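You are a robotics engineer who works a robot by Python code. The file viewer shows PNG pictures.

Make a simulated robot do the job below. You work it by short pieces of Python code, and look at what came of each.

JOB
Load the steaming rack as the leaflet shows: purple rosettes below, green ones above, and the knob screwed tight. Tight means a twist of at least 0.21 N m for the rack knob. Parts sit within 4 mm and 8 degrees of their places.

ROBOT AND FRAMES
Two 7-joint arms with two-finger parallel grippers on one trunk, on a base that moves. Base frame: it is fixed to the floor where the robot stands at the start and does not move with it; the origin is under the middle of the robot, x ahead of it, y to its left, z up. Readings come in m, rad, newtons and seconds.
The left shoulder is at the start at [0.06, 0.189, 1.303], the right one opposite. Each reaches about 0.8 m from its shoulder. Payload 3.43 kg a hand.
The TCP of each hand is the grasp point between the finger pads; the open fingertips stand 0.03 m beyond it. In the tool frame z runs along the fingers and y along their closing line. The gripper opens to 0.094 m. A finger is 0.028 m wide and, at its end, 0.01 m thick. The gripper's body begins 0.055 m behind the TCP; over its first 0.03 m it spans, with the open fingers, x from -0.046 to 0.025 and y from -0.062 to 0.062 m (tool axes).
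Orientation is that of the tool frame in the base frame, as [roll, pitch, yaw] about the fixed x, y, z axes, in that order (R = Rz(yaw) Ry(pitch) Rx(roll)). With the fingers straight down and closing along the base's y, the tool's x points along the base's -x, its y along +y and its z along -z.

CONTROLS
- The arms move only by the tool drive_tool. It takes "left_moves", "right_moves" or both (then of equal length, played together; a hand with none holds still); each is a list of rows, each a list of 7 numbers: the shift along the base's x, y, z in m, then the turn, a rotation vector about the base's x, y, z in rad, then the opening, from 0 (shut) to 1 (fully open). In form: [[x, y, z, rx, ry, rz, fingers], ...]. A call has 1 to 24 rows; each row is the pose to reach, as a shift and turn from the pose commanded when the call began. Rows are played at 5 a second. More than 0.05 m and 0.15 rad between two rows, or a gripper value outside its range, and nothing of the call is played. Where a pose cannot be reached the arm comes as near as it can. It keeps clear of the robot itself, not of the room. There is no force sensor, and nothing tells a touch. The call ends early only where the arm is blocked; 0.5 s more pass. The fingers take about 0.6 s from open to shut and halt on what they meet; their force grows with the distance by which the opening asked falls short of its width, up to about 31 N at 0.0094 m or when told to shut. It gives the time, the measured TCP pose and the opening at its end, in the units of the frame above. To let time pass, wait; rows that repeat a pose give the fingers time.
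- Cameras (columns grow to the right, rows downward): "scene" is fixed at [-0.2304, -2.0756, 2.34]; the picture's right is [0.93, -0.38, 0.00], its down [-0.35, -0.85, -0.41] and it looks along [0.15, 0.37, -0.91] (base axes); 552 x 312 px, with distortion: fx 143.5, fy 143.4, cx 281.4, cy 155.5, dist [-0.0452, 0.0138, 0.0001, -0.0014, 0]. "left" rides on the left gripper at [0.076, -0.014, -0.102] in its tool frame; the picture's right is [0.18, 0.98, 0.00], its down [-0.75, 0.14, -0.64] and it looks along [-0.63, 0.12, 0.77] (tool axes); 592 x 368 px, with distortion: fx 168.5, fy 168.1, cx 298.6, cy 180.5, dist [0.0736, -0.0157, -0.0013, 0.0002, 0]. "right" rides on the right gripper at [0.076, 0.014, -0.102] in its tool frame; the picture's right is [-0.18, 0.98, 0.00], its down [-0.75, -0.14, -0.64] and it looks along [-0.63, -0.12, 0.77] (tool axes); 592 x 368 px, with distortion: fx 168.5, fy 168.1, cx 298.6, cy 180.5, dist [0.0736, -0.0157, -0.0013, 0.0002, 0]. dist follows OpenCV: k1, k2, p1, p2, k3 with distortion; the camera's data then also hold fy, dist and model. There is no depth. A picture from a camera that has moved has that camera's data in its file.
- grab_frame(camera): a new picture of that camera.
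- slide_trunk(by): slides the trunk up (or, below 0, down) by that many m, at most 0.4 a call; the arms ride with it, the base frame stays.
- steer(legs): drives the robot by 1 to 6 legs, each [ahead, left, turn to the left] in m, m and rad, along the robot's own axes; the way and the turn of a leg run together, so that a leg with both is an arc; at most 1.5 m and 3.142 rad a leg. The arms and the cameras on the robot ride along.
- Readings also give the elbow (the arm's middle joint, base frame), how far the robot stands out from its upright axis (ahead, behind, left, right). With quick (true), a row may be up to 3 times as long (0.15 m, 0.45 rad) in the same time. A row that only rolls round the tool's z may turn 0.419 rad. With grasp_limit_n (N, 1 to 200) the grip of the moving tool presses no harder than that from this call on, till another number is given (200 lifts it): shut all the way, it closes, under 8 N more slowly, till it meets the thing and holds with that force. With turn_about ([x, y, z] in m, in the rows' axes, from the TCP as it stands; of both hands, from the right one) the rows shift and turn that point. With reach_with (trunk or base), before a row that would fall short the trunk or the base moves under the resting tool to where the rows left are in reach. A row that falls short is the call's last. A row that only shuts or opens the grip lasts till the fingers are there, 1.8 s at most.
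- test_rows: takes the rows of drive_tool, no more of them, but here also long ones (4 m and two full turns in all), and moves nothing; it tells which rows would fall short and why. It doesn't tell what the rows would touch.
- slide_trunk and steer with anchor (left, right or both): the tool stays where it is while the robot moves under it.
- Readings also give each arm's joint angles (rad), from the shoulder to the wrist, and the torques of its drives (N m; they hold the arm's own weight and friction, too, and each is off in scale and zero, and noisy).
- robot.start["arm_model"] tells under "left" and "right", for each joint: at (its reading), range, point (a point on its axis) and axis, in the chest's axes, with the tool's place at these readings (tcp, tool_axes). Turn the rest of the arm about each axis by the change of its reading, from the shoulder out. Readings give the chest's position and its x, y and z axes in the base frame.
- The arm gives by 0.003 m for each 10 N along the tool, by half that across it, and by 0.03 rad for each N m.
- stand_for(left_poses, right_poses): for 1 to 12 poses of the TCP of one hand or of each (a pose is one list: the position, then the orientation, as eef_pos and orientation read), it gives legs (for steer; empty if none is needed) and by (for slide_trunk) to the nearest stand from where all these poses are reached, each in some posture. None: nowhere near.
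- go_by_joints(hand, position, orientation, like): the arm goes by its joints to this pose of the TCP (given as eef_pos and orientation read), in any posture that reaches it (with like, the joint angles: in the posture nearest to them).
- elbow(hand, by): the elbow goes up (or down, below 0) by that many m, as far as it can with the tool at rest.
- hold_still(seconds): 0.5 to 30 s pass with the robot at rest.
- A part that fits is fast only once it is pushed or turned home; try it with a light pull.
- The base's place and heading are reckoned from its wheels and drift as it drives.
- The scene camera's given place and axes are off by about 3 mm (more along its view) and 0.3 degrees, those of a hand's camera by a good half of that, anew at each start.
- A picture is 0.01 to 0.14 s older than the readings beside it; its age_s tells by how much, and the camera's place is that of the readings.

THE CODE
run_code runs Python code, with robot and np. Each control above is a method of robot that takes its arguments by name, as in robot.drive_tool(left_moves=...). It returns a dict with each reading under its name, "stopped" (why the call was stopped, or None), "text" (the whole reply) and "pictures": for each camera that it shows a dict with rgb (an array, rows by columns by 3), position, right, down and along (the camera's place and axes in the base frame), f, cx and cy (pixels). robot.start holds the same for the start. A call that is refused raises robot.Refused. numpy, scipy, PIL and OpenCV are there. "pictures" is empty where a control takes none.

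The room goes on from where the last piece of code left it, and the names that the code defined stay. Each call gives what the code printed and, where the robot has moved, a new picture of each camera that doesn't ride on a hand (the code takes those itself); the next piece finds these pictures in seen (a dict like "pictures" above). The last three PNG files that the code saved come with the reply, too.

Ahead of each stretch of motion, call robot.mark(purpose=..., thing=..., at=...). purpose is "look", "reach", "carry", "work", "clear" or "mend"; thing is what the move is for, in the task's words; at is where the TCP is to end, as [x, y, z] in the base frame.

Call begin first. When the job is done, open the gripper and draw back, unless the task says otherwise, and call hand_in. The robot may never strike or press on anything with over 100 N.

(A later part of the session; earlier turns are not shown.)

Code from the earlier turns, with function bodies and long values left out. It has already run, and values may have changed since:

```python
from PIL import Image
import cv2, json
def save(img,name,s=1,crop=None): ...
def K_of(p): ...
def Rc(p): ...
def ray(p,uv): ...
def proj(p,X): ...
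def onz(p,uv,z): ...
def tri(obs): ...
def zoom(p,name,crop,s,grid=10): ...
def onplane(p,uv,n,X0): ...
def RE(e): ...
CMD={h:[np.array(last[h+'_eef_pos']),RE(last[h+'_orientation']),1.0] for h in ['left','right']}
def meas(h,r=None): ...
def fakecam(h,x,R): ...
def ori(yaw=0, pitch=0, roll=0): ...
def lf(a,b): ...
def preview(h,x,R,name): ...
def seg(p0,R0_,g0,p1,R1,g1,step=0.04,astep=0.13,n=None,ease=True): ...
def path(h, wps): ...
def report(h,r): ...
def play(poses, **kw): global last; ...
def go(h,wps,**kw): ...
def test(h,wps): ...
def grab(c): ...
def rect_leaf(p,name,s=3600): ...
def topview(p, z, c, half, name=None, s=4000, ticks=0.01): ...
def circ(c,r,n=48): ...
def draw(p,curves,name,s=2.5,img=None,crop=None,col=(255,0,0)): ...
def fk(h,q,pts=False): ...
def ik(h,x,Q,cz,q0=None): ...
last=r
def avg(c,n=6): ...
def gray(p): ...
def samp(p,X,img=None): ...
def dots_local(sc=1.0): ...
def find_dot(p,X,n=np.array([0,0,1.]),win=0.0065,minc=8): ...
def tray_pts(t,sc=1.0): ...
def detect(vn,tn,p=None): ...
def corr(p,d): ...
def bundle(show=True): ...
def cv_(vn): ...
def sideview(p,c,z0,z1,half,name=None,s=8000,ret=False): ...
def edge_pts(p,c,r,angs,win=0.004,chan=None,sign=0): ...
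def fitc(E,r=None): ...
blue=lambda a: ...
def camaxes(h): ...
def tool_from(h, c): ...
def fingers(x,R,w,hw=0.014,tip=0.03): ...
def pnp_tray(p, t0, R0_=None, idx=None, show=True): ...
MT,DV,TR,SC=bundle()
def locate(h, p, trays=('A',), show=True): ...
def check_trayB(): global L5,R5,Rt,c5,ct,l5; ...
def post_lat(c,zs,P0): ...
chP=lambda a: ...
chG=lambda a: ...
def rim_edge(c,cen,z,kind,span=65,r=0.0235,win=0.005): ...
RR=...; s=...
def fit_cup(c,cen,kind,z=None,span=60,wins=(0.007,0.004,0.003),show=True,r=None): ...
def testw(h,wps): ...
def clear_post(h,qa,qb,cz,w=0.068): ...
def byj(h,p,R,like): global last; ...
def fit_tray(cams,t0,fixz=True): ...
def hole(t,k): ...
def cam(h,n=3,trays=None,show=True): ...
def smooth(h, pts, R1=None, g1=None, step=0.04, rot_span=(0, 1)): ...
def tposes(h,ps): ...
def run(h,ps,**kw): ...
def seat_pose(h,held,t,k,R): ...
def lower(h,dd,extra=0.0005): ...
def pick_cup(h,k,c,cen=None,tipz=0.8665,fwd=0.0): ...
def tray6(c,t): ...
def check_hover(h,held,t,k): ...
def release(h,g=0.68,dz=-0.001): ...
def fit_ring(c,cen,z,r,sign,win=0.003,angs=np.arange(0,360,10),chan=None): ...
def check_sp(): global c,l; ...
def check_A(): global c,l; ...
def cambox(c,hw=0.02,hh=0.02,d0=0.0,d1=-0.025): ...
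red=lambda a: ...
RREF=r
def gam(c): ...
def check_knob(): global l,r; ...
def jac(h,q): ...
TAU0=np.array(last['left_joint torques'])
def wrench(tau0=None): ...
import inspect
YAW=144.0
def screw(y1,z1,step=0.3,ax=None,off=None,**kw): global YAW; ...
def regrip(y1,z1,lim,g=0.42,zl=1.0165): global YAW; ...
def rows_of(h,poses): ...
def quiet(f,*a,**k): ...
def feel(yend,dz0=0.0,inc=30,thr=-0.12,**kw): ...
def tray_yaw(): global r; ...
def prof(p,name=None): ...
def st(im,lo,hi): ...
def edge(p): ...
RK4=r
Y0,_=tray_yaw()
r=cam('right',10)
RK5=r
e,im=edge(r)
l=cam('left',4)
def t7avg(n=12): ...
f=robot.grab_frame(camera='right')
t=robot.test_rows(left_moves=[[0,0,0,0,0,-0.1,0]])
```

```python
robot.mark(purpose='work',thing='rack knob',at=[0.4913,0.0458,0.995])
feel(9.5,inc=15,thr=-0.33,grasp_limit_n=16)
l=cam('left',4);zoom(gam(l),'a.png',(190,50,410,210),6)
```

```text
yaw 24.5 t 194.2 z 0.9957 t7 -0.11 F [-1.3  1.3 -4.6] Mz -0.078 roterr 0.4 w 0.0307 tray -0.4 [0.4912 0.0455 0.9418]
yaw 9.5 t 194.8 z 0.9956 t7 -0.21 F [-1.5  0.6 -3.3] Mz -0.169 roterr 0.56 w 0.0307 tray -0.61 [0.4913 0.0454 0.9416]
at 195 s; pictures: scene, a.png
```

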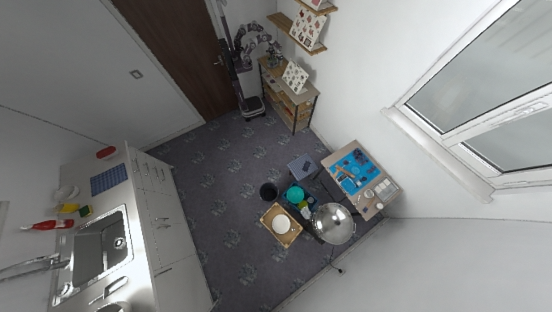

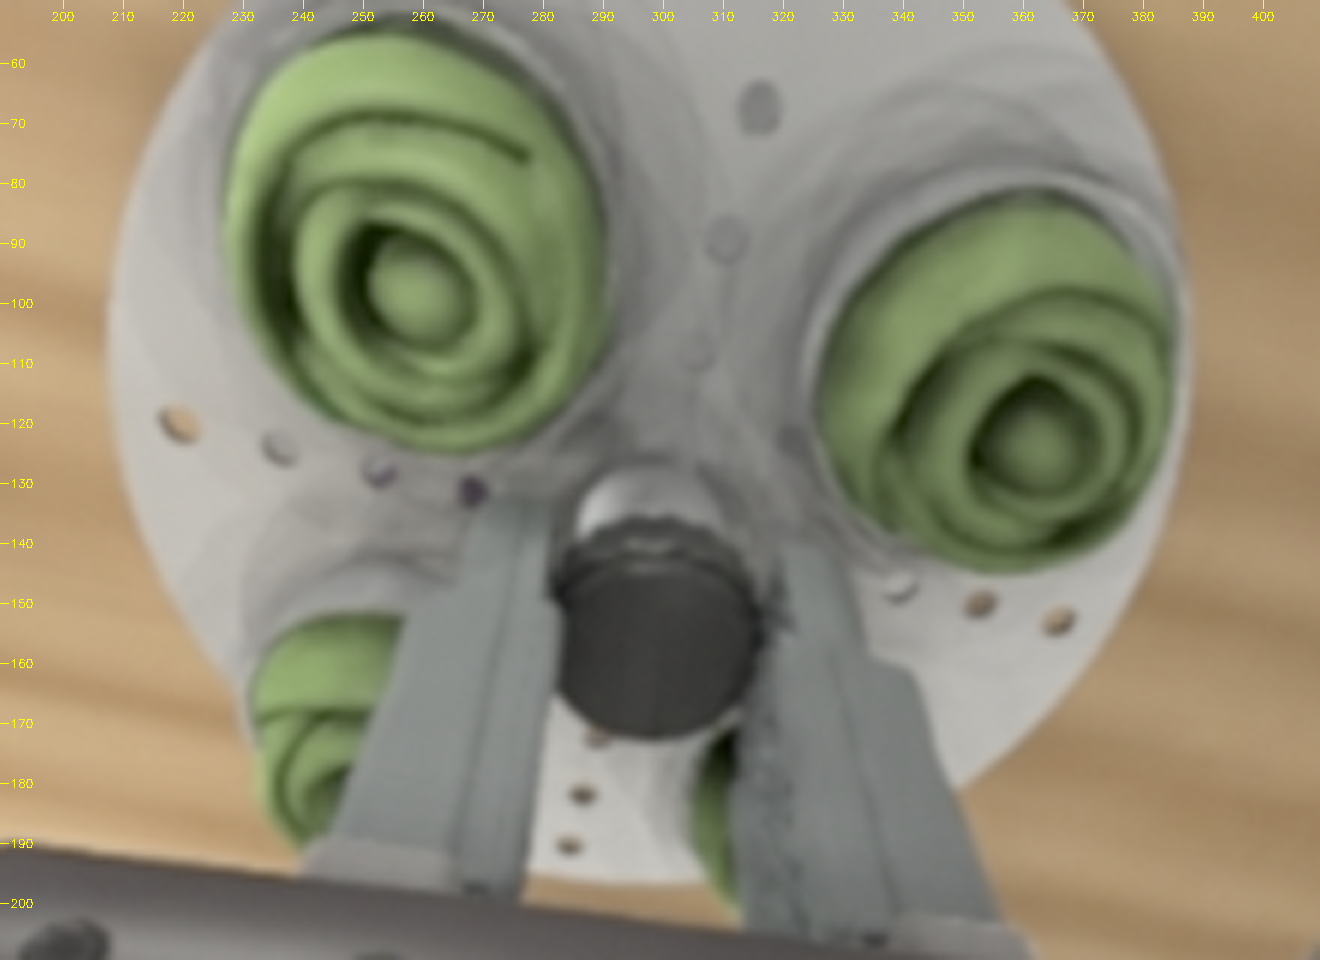

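```python
def feel(yend,dz0=0.0,inc=30,thr=-0.12,tmax=1.5,**kw):
    first=True
    while YAW>yend+1e-6:
        y1=max(yend,YAW-inc);z=CMD['left'][0][2]-0.00125*(YAW-y1)/360-(dz0 if first else 0);first=False
        r_=quiet(screw,y1,z,0.27,**kw);w=quiet(wrench);ty,c2=tray_yaw();x,R=meas('left',last)
        t7=last['left_joint torques'][6]
        print('yaw',y1,'t',last['time'],'z',x[2],'t7',t7,'F',np.round(w[:3],1),'Mz',round(w[5],3),'roterr',np.round(np.degrees((R*CMD['left'][1].inv()).as_rotvec()[2]),2),'q7',last['left_joint angles'][6],'w',last['left_gripper_width'],'tray',round(ty-Y0,2),np.round(c2,4))
        if r_['stopped'] or t7<thr or abs(ty-Y0)>tmax: break
feel(-35.5,dz0=0.001,inc=22.5,thr=-0.33,tmax=3)
l=cam('left',4);zoom(gam(l),'a.png',(190,50,410,210),6)
```

```text
yaw -13.0 t 195.5 z 0.9955 t7 -0.22 F [ 0.3 -0.5 -3.4] Mz -0.17 roterr 0.76 q7 0.11 w 0.0311 tray -0.87 [0.491  0.0456 0.9417]
yaw -35.5 t 196.4 z 0.9949 t7 -0.24 F [-0.4  0.7 -2.8] Mz -0.199 roterr 0.46 q7 -0.293 w 0.0306 tray -1.18 [0.491  0.0455 0.9414]
at 196 s; pictures: scene, a.png
```

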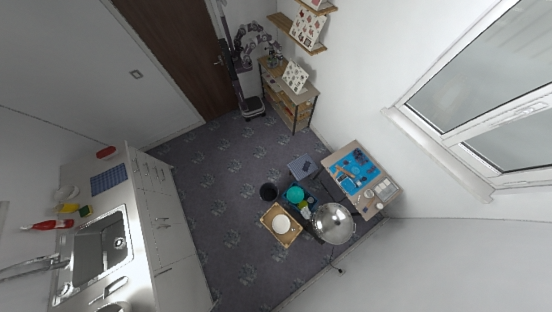

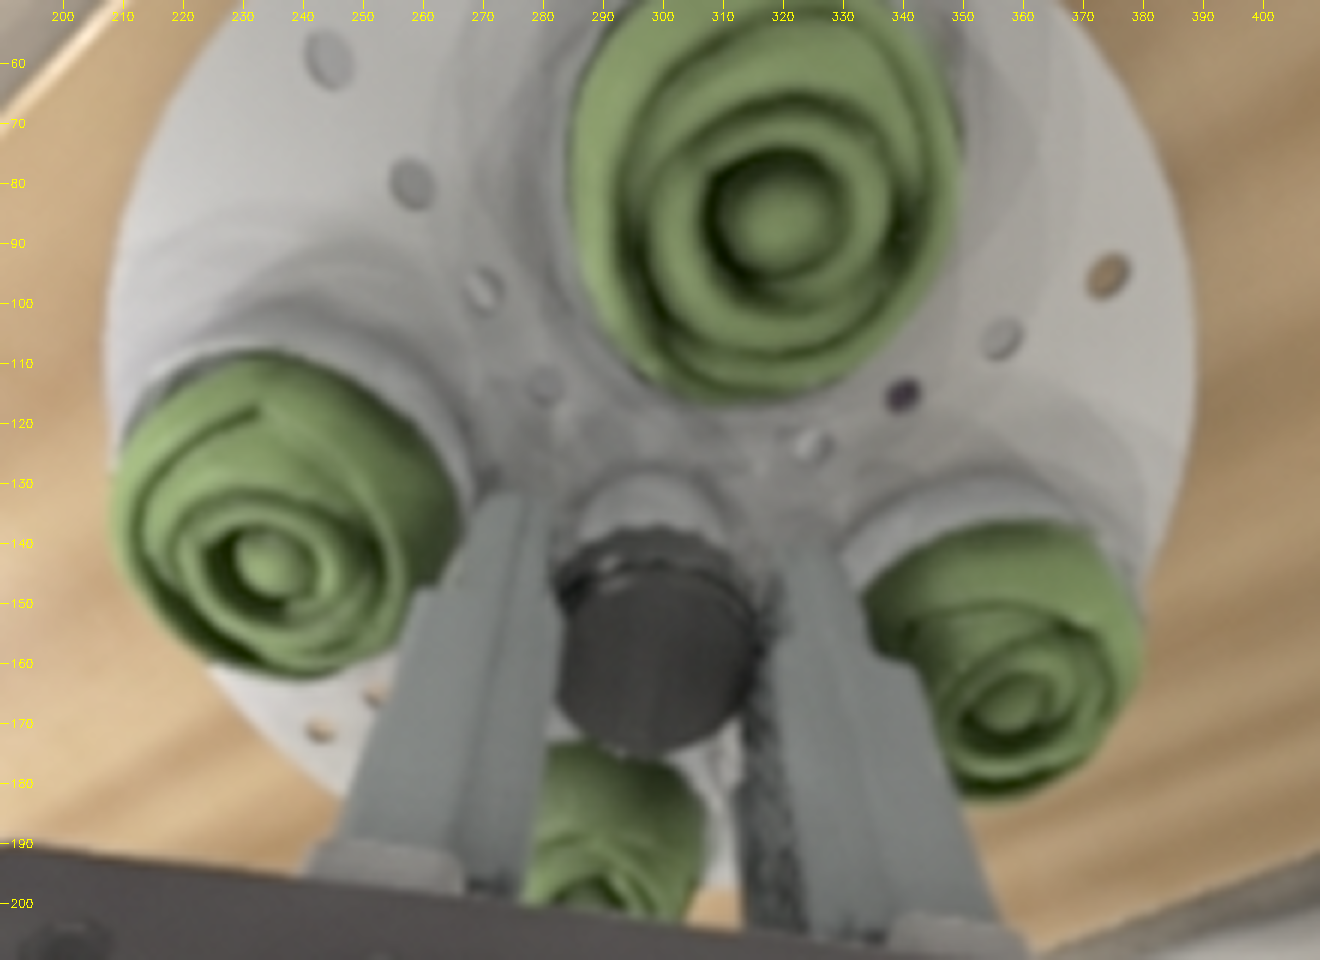

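```python
feel(-65.5,dz0=0.0012,inc=15,thr=-0.32,tmax=4,grasp_limit_n=26)
l=cam('left',4);zoom(gam(l),'a.png',(190,50,410,210),6)
```

```text
yaw -50.5 t 197.0 z 0.9949 t7 -0.21 F [ 1.   0.3 -6.3] Mz -0.17 roterr 0.68 q7 -0.55 w 0.0302 tray -1.53 [0.4911 0.0455 0.9413]
yaw -65.5 t 197.8 z 0.9949 t7 -0.3 F [ 0.7  0.6 -5.8] Mz -0.259 roterr 0.44 q7 -0.819 w 0.0302 tray -2.36 [0.4912 0.0456 0.941 ]
at 198 s; pictures: scene, a.png
```

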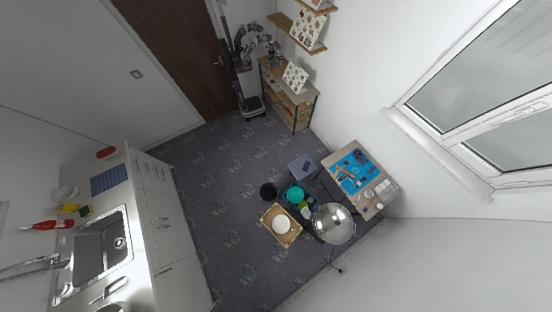

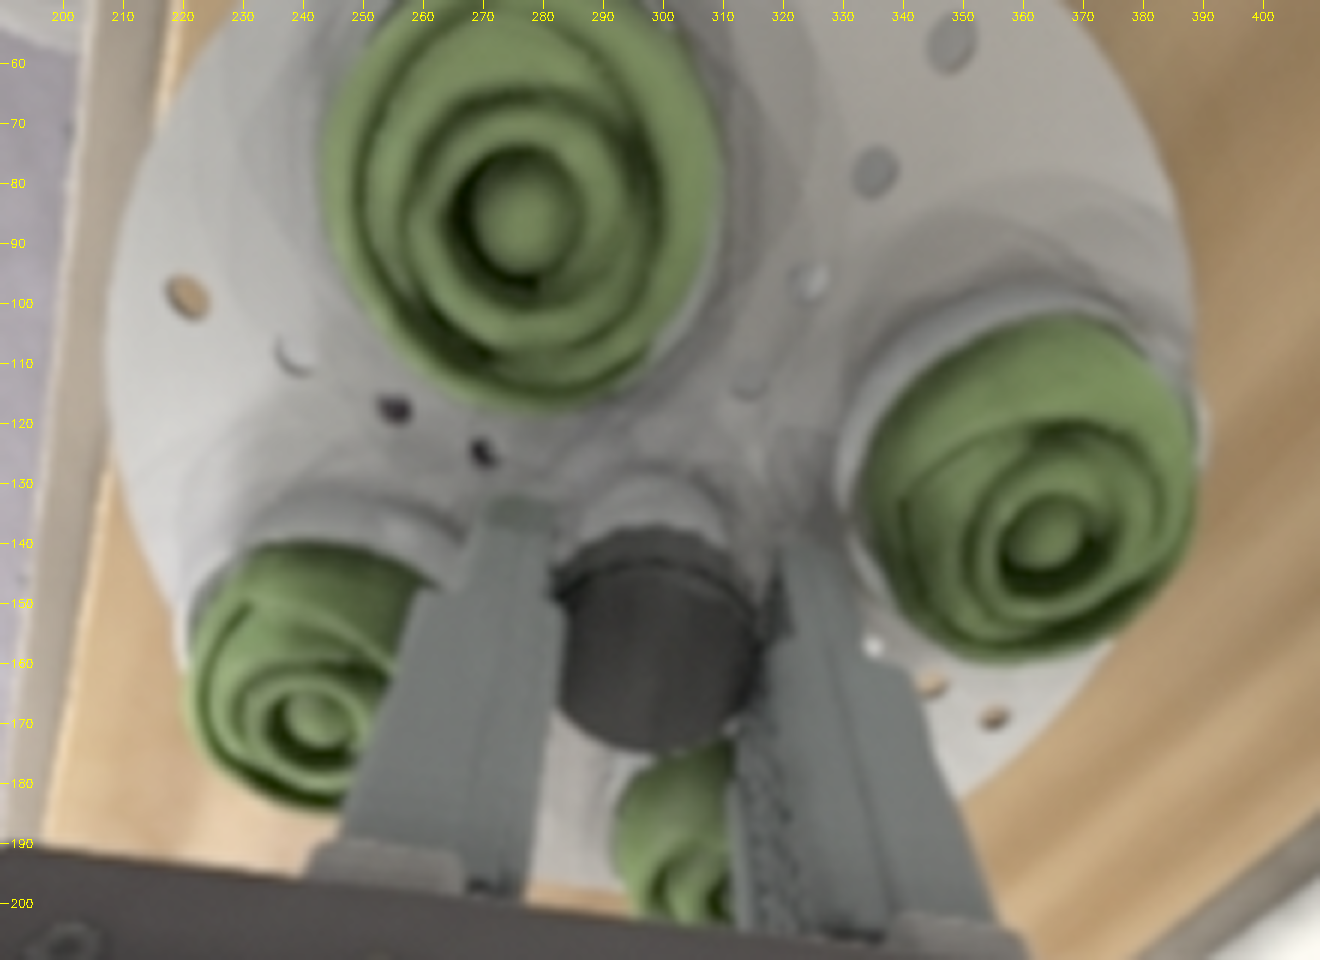

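```python
feel(-80.5,dz0=0.0022,inc=15,thr=-0.36,tmax=6,grasp_limit_n=28)
l=cam('left',4);zoom(gam(l),'a.png',(190,50,410,210),6);print(last['left_joint torques'],CMD['left'][0])
```

```text
Traceback (most recent call last):
  File "code88", line 3, in quiet
    with contextlib.redirect_stdout(io.StringIO()): return f(*a,**k)
                                                           ~^^^^^^^^
  File "code84", line 15, in screw
    r_=run('left',ps,**kw);YAW=y1;return r_
  File "code36", line 27, in run
    return play({h:ps},**kw)
  File "code6", line 28, in play
    r=robot.drive_tool(**args,**kw); last=r
Refused: row 1 steps farther than a row can; nothing moved
at 198 s; pictures: scene
```

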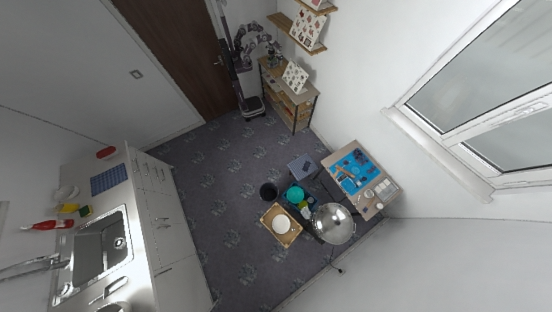

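```python
def state():
    w=quiet(wrench);ty,c2=tray_yaw();x,R=meas('left',last)
    print('yaw',YAW,'t',last['time'],'z',x[2],'t7',last['left_joint torques'][6],'F',np.round(w[:3],1),'Mz',round(w[5],3),'roterr',np.round(np.degrees((R*CMD['left'][1].inv()).as_rotvec()[2]),2),'q7',last['left_joint angles'][6],'w',last['left_gripper_width'],'tray',round(ty-Y0,2),np.round(c2,4))
p,R,g=CMD['left'];print(p,YAW)
ps=[(p-[0,0,0.0016],ori(-68,0),g),(p-[0,0,0.0022],ori(-74.5,0),g),(p-[0,0,0.0022],ori(-80.5,0),g)]
run('left',ps,grasp_limit_n=28);YAW=-80.5;state()
l=cam('left',4);zoom(gam(l),'a.png',(190,50,410,210),6)
```

```text
[0.4913     0.0458     0.99062708] -65.5
left t 198.7 at [0.491  0.0465 0.9948] err mm [-0.3  0.7  6.4] rot err deg [-0.18  0.    0.54] w 0.0301 stopped None
yaw -80.5 t 198.7 z 0.9948 t7 -0.31 F [  2.2  -0.2 -11.2] Mz -0.262 roterr 0.54 q7 -1.079 w 0.0301 tray -3.45 [0.4904 0.0463 0.9414]
at 199 s; pictures: scene, a.png
```

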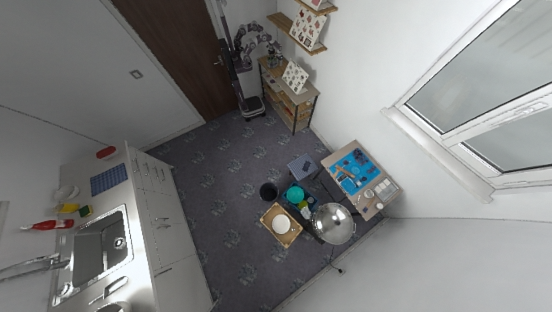

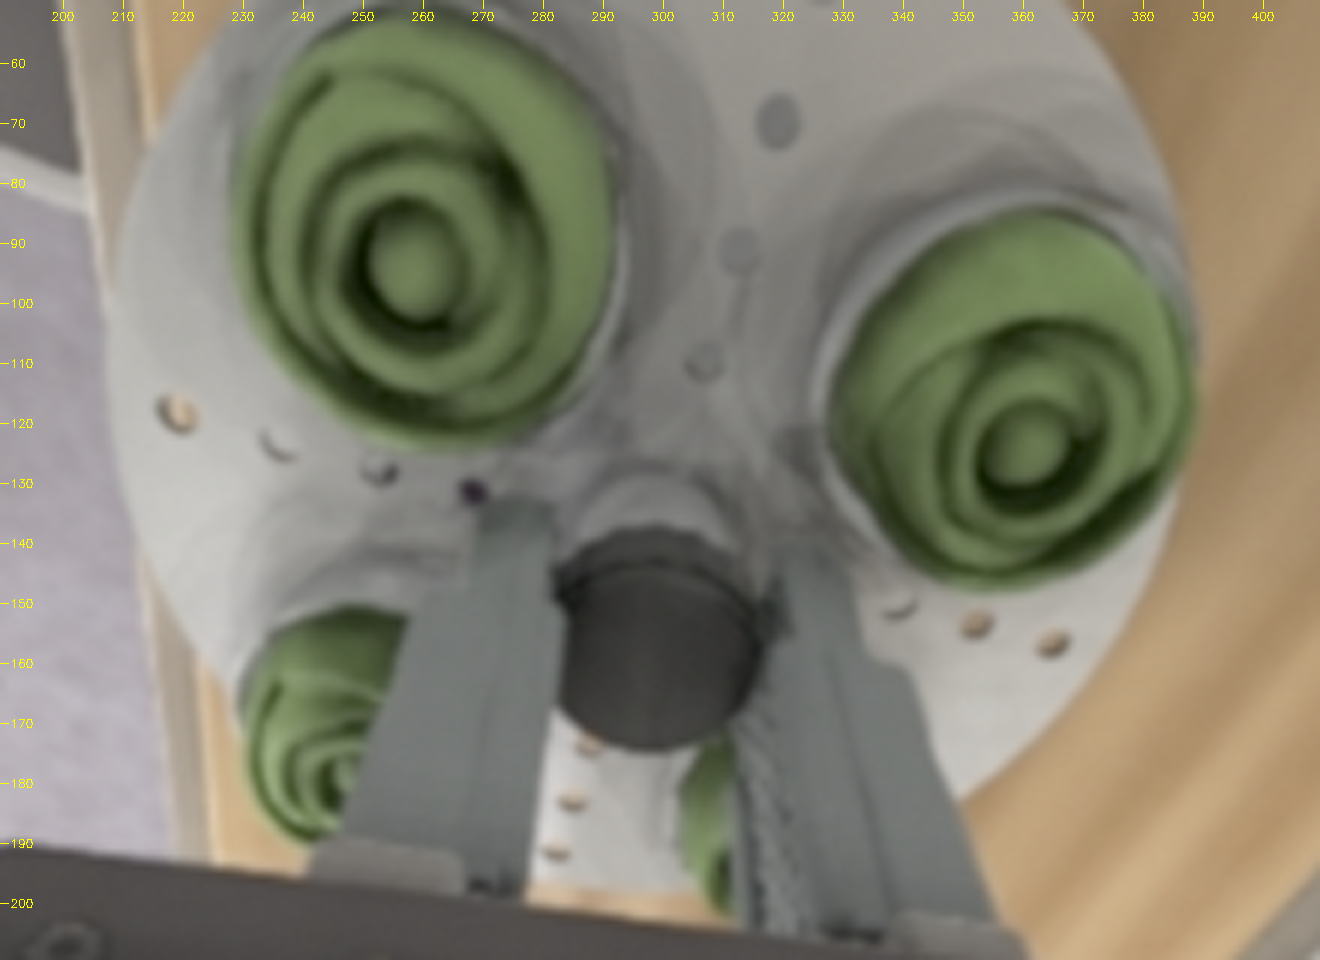

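```python
r=cam('right',10);print(TR)
for p_,n in((RREF,'ref'),(RK5,'k5'),(r,'now')):
    print(n);tray6(p_,'D');tray6(p_,'C')
A=cv2.resize(gam(RK5)['rgb'][0:180,380:592],None,fx=3.4,fy=3.4,interpolation=cv2.INTER_CUBIC);B=cv2.resize(gam(r)['rgb'][0:180,380:592],None,fx=3.4,fy=3.4,interpolation=cv2.INTER_CUBIC)
Image.fromarray(np.hstack([A,B])).save('b.png')
```

```text
{'A': array([0.50446616, 0.23902562, 0.85651173, 0.16510387]), 'B': array([ 0.66266268, -0.10121141,  0.85646651,  0.15927469]), 'C': array([0.4913572 , 0.04543496, 0.8807    , 0.16580628]), 'H': array([0.48996889, 0.04640328, 0.94865728, 0.16325206]), 'D': array([0.4913    , 0.0456    , 0.9414    , 0.16231562])}
ref
tray D [5, 12, 13, 14, 15] rms 0.19 shift mm [-0.5 -0.9 -0.2] rot deg [-0.28 -0.04  0.11]
tray C [13, 14, 15] rms 0.2 shift mm [-0.1 -0.7 -1. ] rot deg [-0.53 -0.08 -0.45]
k5
tray D [12, 13, 14, 15] rms 0.32 shift mm [ 0.3 -0.1  0.5] rot deg [0.36 0.06 0.22]
tray C [13, 14, 15] rms 0.21 shift mm [ 0.3 -0.4 -0.8] rot deg [-0.8  -0.12 -0.23]
now
tray D [12, 13, 14, 15] rms 0.2 shift mm [-0.9  0.7 -0. ] rot deg [-0.71 -0.1  -3.24]
tray C [4, 13, 14, 15] rms 0.37 shift mm [-2.8 -3.4 -3.2] rot deg [-7.74 -0.27  0.43]
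at 199 s; pictures: b.png
```

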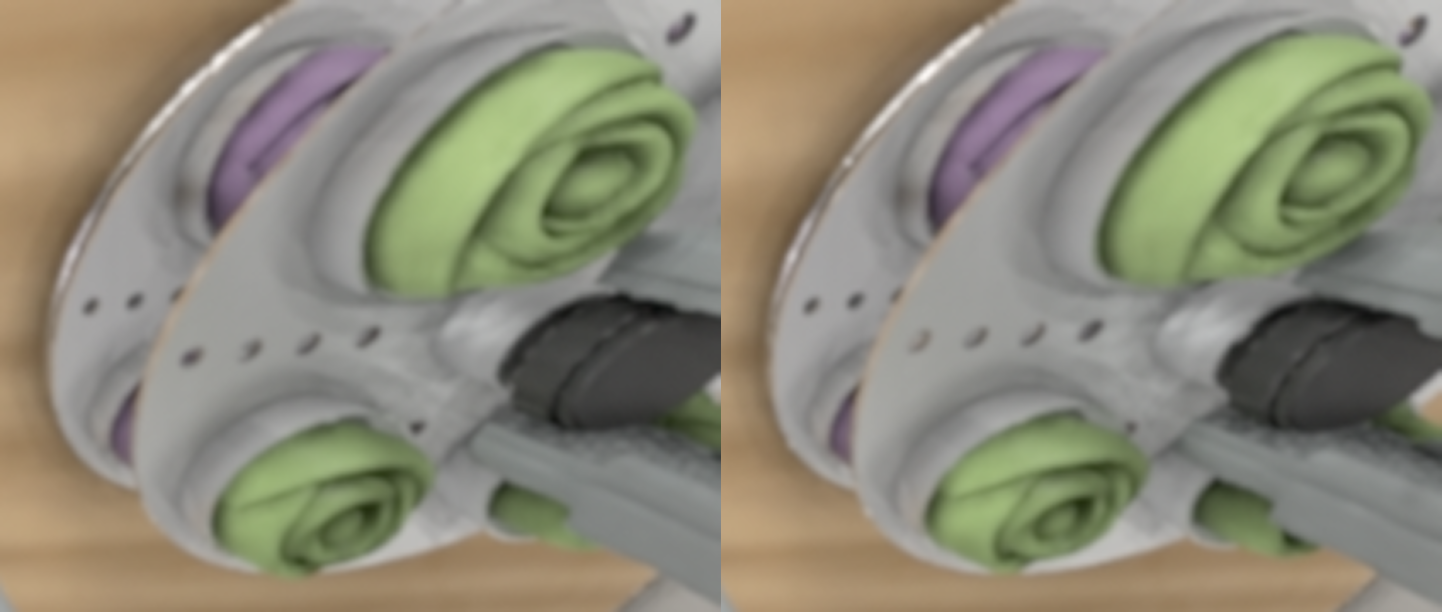

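```python
p,R,g=CMD['left']
end=np.array([0.45,0.10,1.10])
robot.mark(purpose='clear',thing='rack knob',at=end.tolist())
q=np.array([0.4913,0.0458,0.9935])
ps=[(q,R,0.0),(q,R,0.41),(q+[0,0,0.012],R,0.41),(q+[0,0,0.032],R,0.41),(q+[-0.006,0.008,0.060],R,0.55),(q+[-0.020,0.026,0.086],R,0.75),(end+[0.006,-0.008,-0.005],R,0.9),(end,R,1.0)]
run('left',ps)
l=cam('left',8);r=cam('right',8)
zoom(gam(l),'a.png',(150,60,450,300),4.4,grid=20)
ct,Rt=tray6(l,'D');tray6(r,'D')
B=cv2.resize(gam(r)['rgb'][0:180,380:592],None,fx=5,fy=5,interpolation=cv2.INTER_CUBIC);Image.fromarray(B).save('b.png')
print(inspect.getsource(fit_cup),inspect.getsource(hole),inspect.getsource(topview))
```

```text
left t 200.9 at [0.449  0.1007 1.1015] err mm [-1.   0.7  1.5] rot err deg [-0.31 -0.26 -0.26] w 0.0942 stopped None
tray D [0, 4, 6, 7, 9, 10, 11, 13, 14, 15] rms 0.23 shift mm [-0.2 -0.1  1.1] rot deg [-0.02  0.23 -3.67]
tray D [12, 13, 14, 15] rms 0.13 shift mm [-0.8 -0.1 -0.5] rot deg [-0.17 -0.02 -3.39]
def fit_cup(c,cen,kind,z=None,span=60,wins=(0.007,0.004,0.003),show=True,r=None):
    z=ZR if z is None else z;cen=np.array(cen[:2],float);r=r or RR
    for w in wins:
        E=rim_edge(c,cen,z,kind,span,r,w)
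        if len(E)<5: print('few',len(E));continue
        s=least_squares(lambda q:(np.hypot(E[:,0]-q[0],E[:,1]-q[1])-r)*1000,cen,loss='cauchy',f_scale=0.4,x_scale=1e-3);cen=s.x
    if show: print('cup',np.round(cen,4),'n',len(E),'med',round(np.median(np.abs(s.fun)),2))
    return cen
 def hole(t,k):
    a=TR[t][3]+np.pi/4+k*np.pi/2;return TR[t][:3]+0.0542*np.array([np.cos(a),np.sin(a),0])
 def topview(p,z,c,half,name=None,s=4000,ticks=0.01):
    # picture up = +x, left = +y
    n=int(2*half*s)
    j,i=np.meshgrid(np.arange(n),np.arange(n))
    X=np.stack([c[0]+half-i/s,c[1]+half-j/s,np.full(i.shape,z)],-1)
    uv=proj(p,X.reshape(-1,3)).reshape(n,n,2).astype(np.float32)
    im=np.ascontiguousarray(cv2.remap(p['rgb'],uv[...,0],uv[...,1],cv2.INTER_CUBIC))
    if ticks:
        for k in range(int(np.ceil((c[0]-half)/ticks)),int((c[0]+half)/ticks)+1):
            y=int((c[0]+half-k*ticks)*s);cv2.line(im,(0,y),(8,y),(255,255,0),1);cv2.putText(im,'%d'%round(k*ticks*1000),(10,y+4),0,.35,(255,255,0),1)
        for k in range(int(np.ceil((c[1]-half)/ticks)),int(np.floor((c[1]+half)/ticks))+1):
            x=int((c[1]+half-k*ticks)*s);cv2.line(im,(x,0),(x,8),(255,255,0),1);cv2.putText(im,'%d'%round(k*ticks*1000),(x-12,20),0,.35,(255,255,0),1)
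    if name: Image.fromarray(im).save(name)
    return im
at 201 s; pictures: scene, a.png, b.png
```

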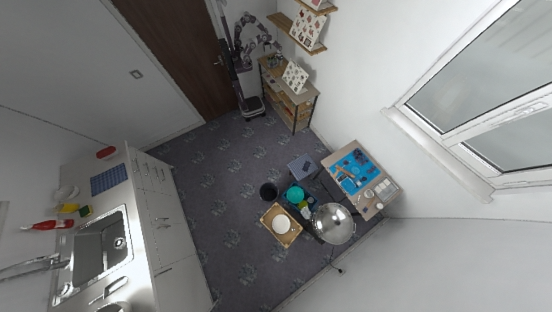

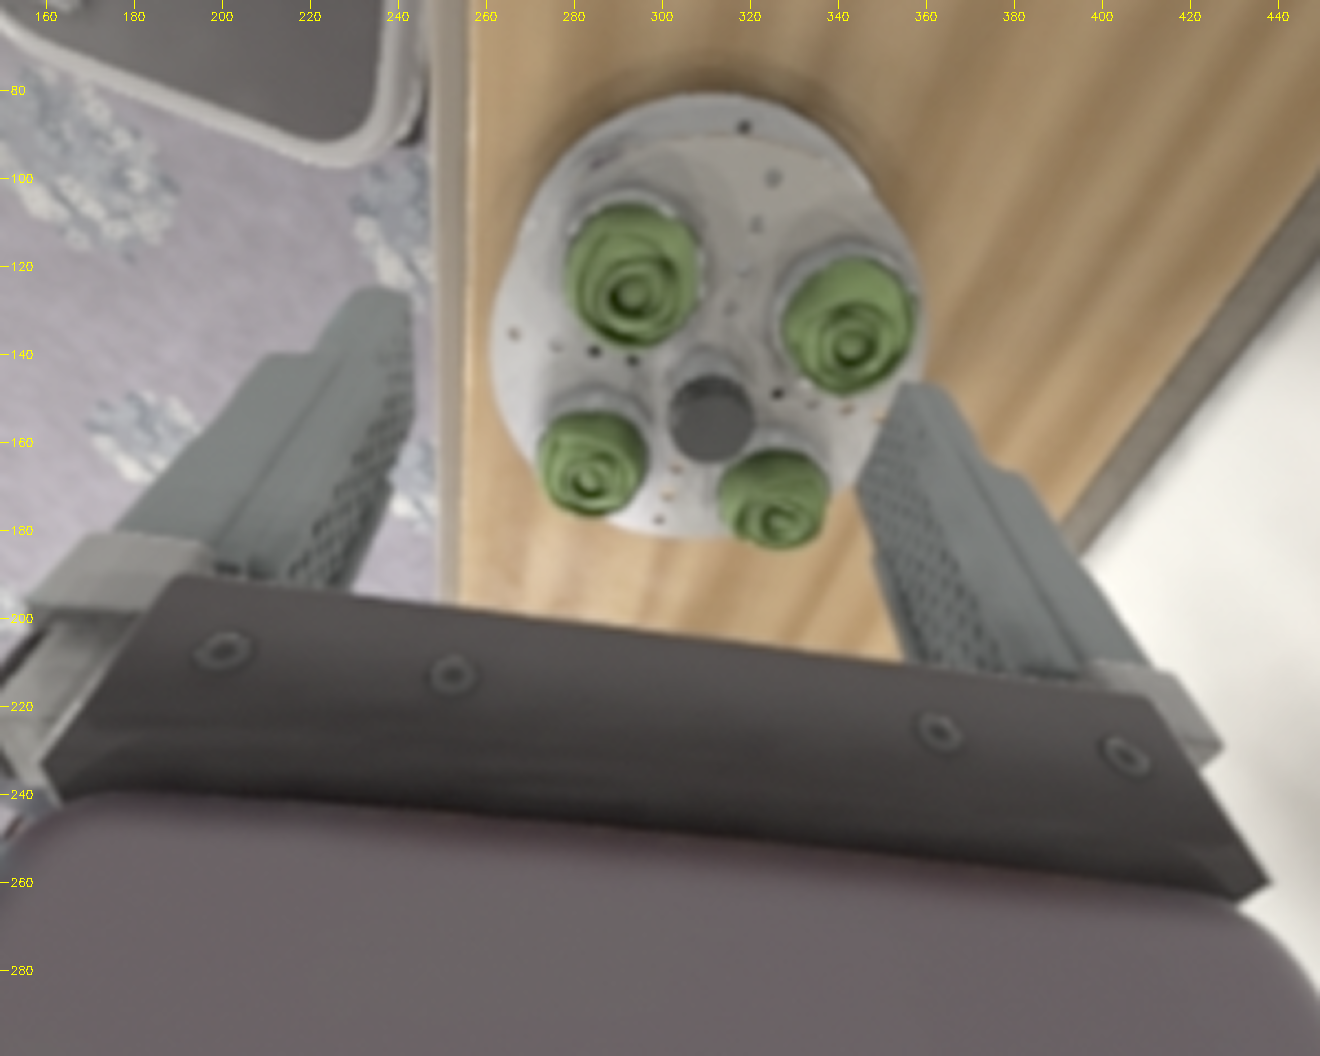

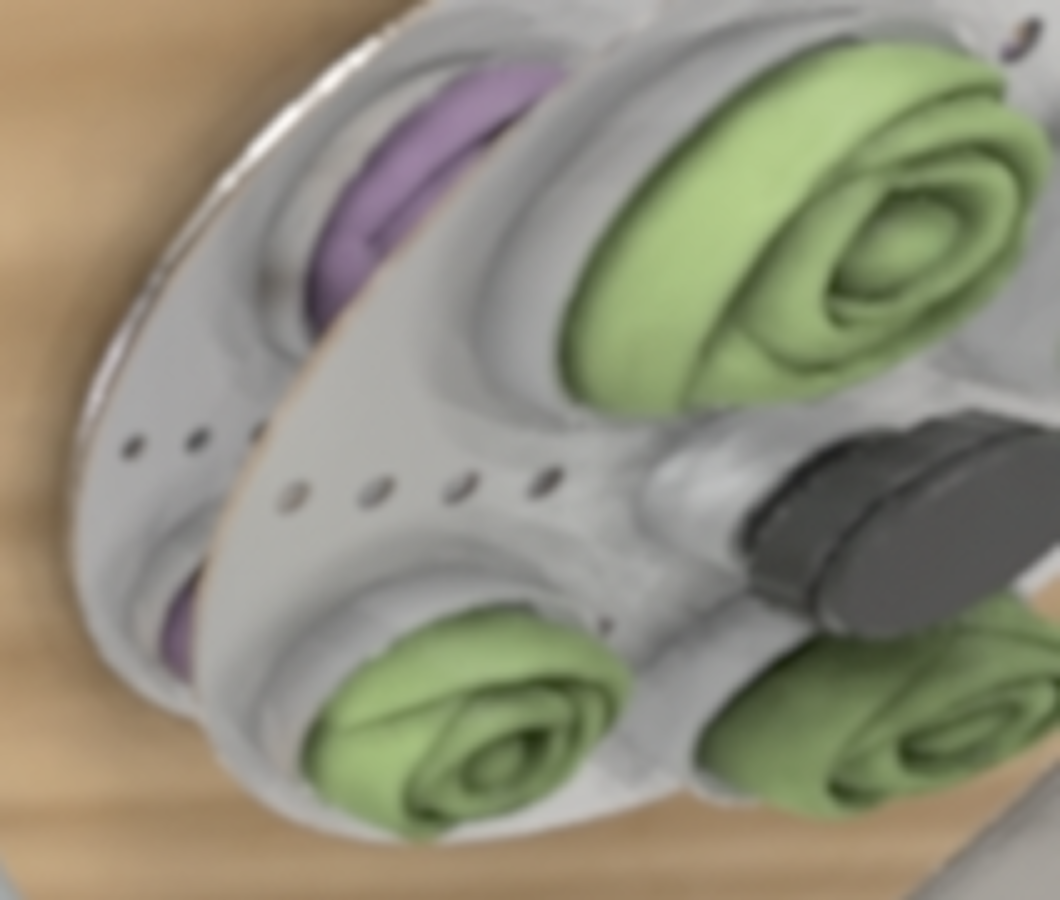

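```python
cs=[]
for k in range(4):
    a=TR['D'][3]+np.radians(-3.6)+np.pi/4+k*np.pi/2;h=ct+0.0542*np.array([np.cos(a),np.sin(a),0])
    c_=fit_cup(l,h,'g',z=ct[2]+0.0181,show=False);print(k,'off hole mm',np.round((c_-h[:2])*1000,1))
    cs.append(circ(np.r_[h[:2],ct[2]+0.0181],RR))
draw(gam(l),cs+[ct+Rt.apply(circ((0,0,0),0.084)),circ(np.r_[ct[:2],ct[2]+0.0355],0.0155)],'a.png',9,crop=(250,75,372,195))
save(np.vstack([gam(l)['rgb'],gam(r)['rgb']]),'b.png',1.6)
```

```text
0 off hole mm [0.4 2.3]
1 off hole mm [1.1 0.7]
2 off hole mm [1.5 1. ]
3 off hole mm [0.5 0.9]
at 201 s; pictures: a.png, b.png
```

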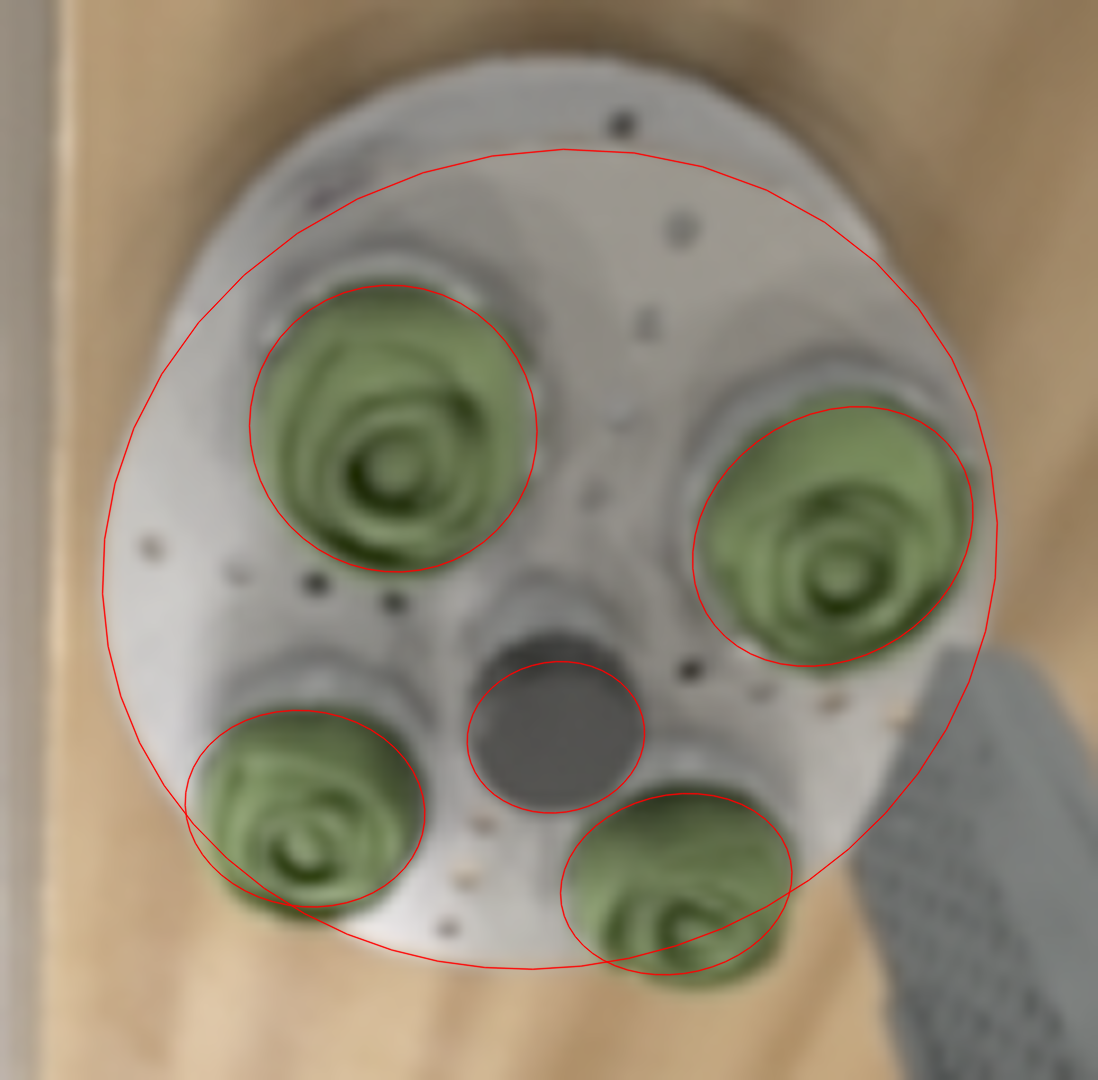

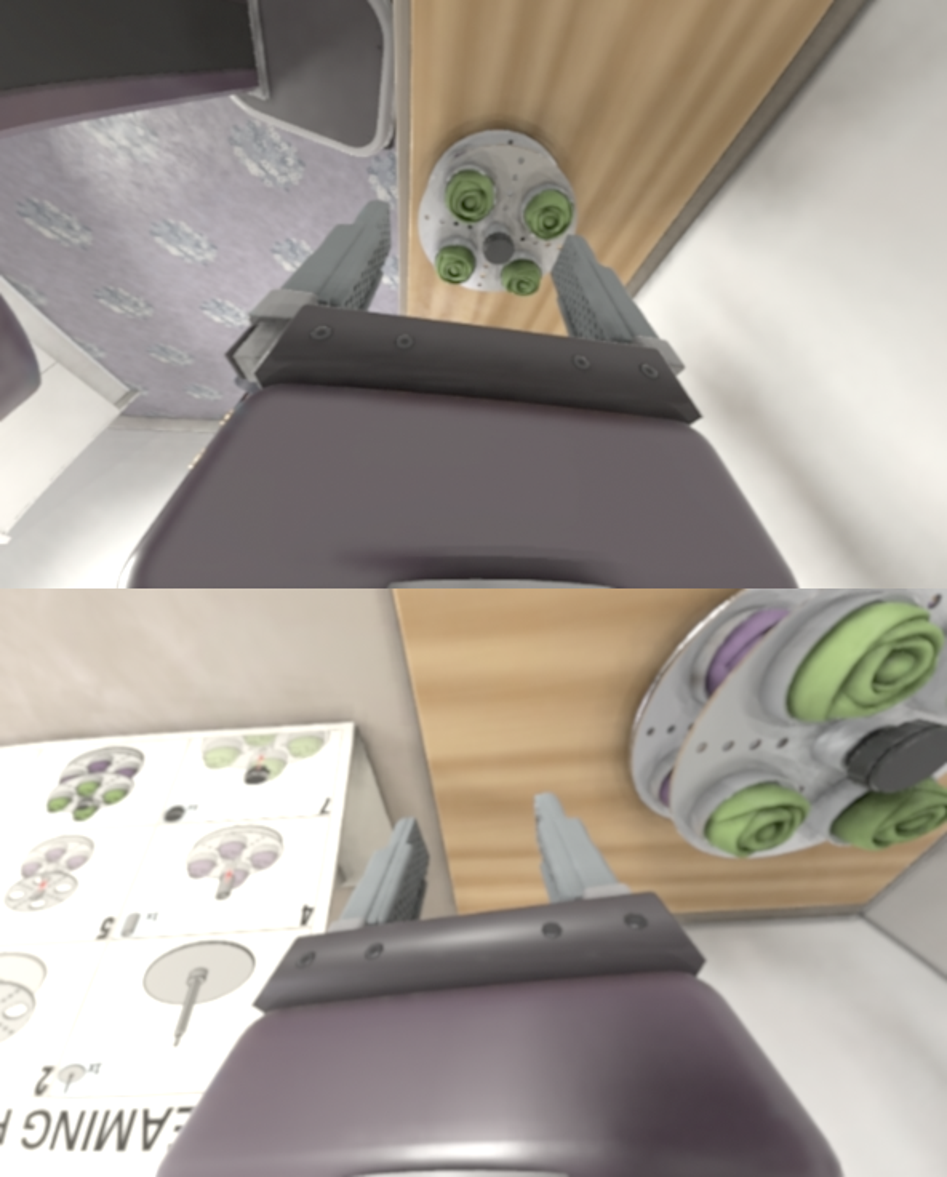

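Request:
hand_in()

```text
Handed in.
```

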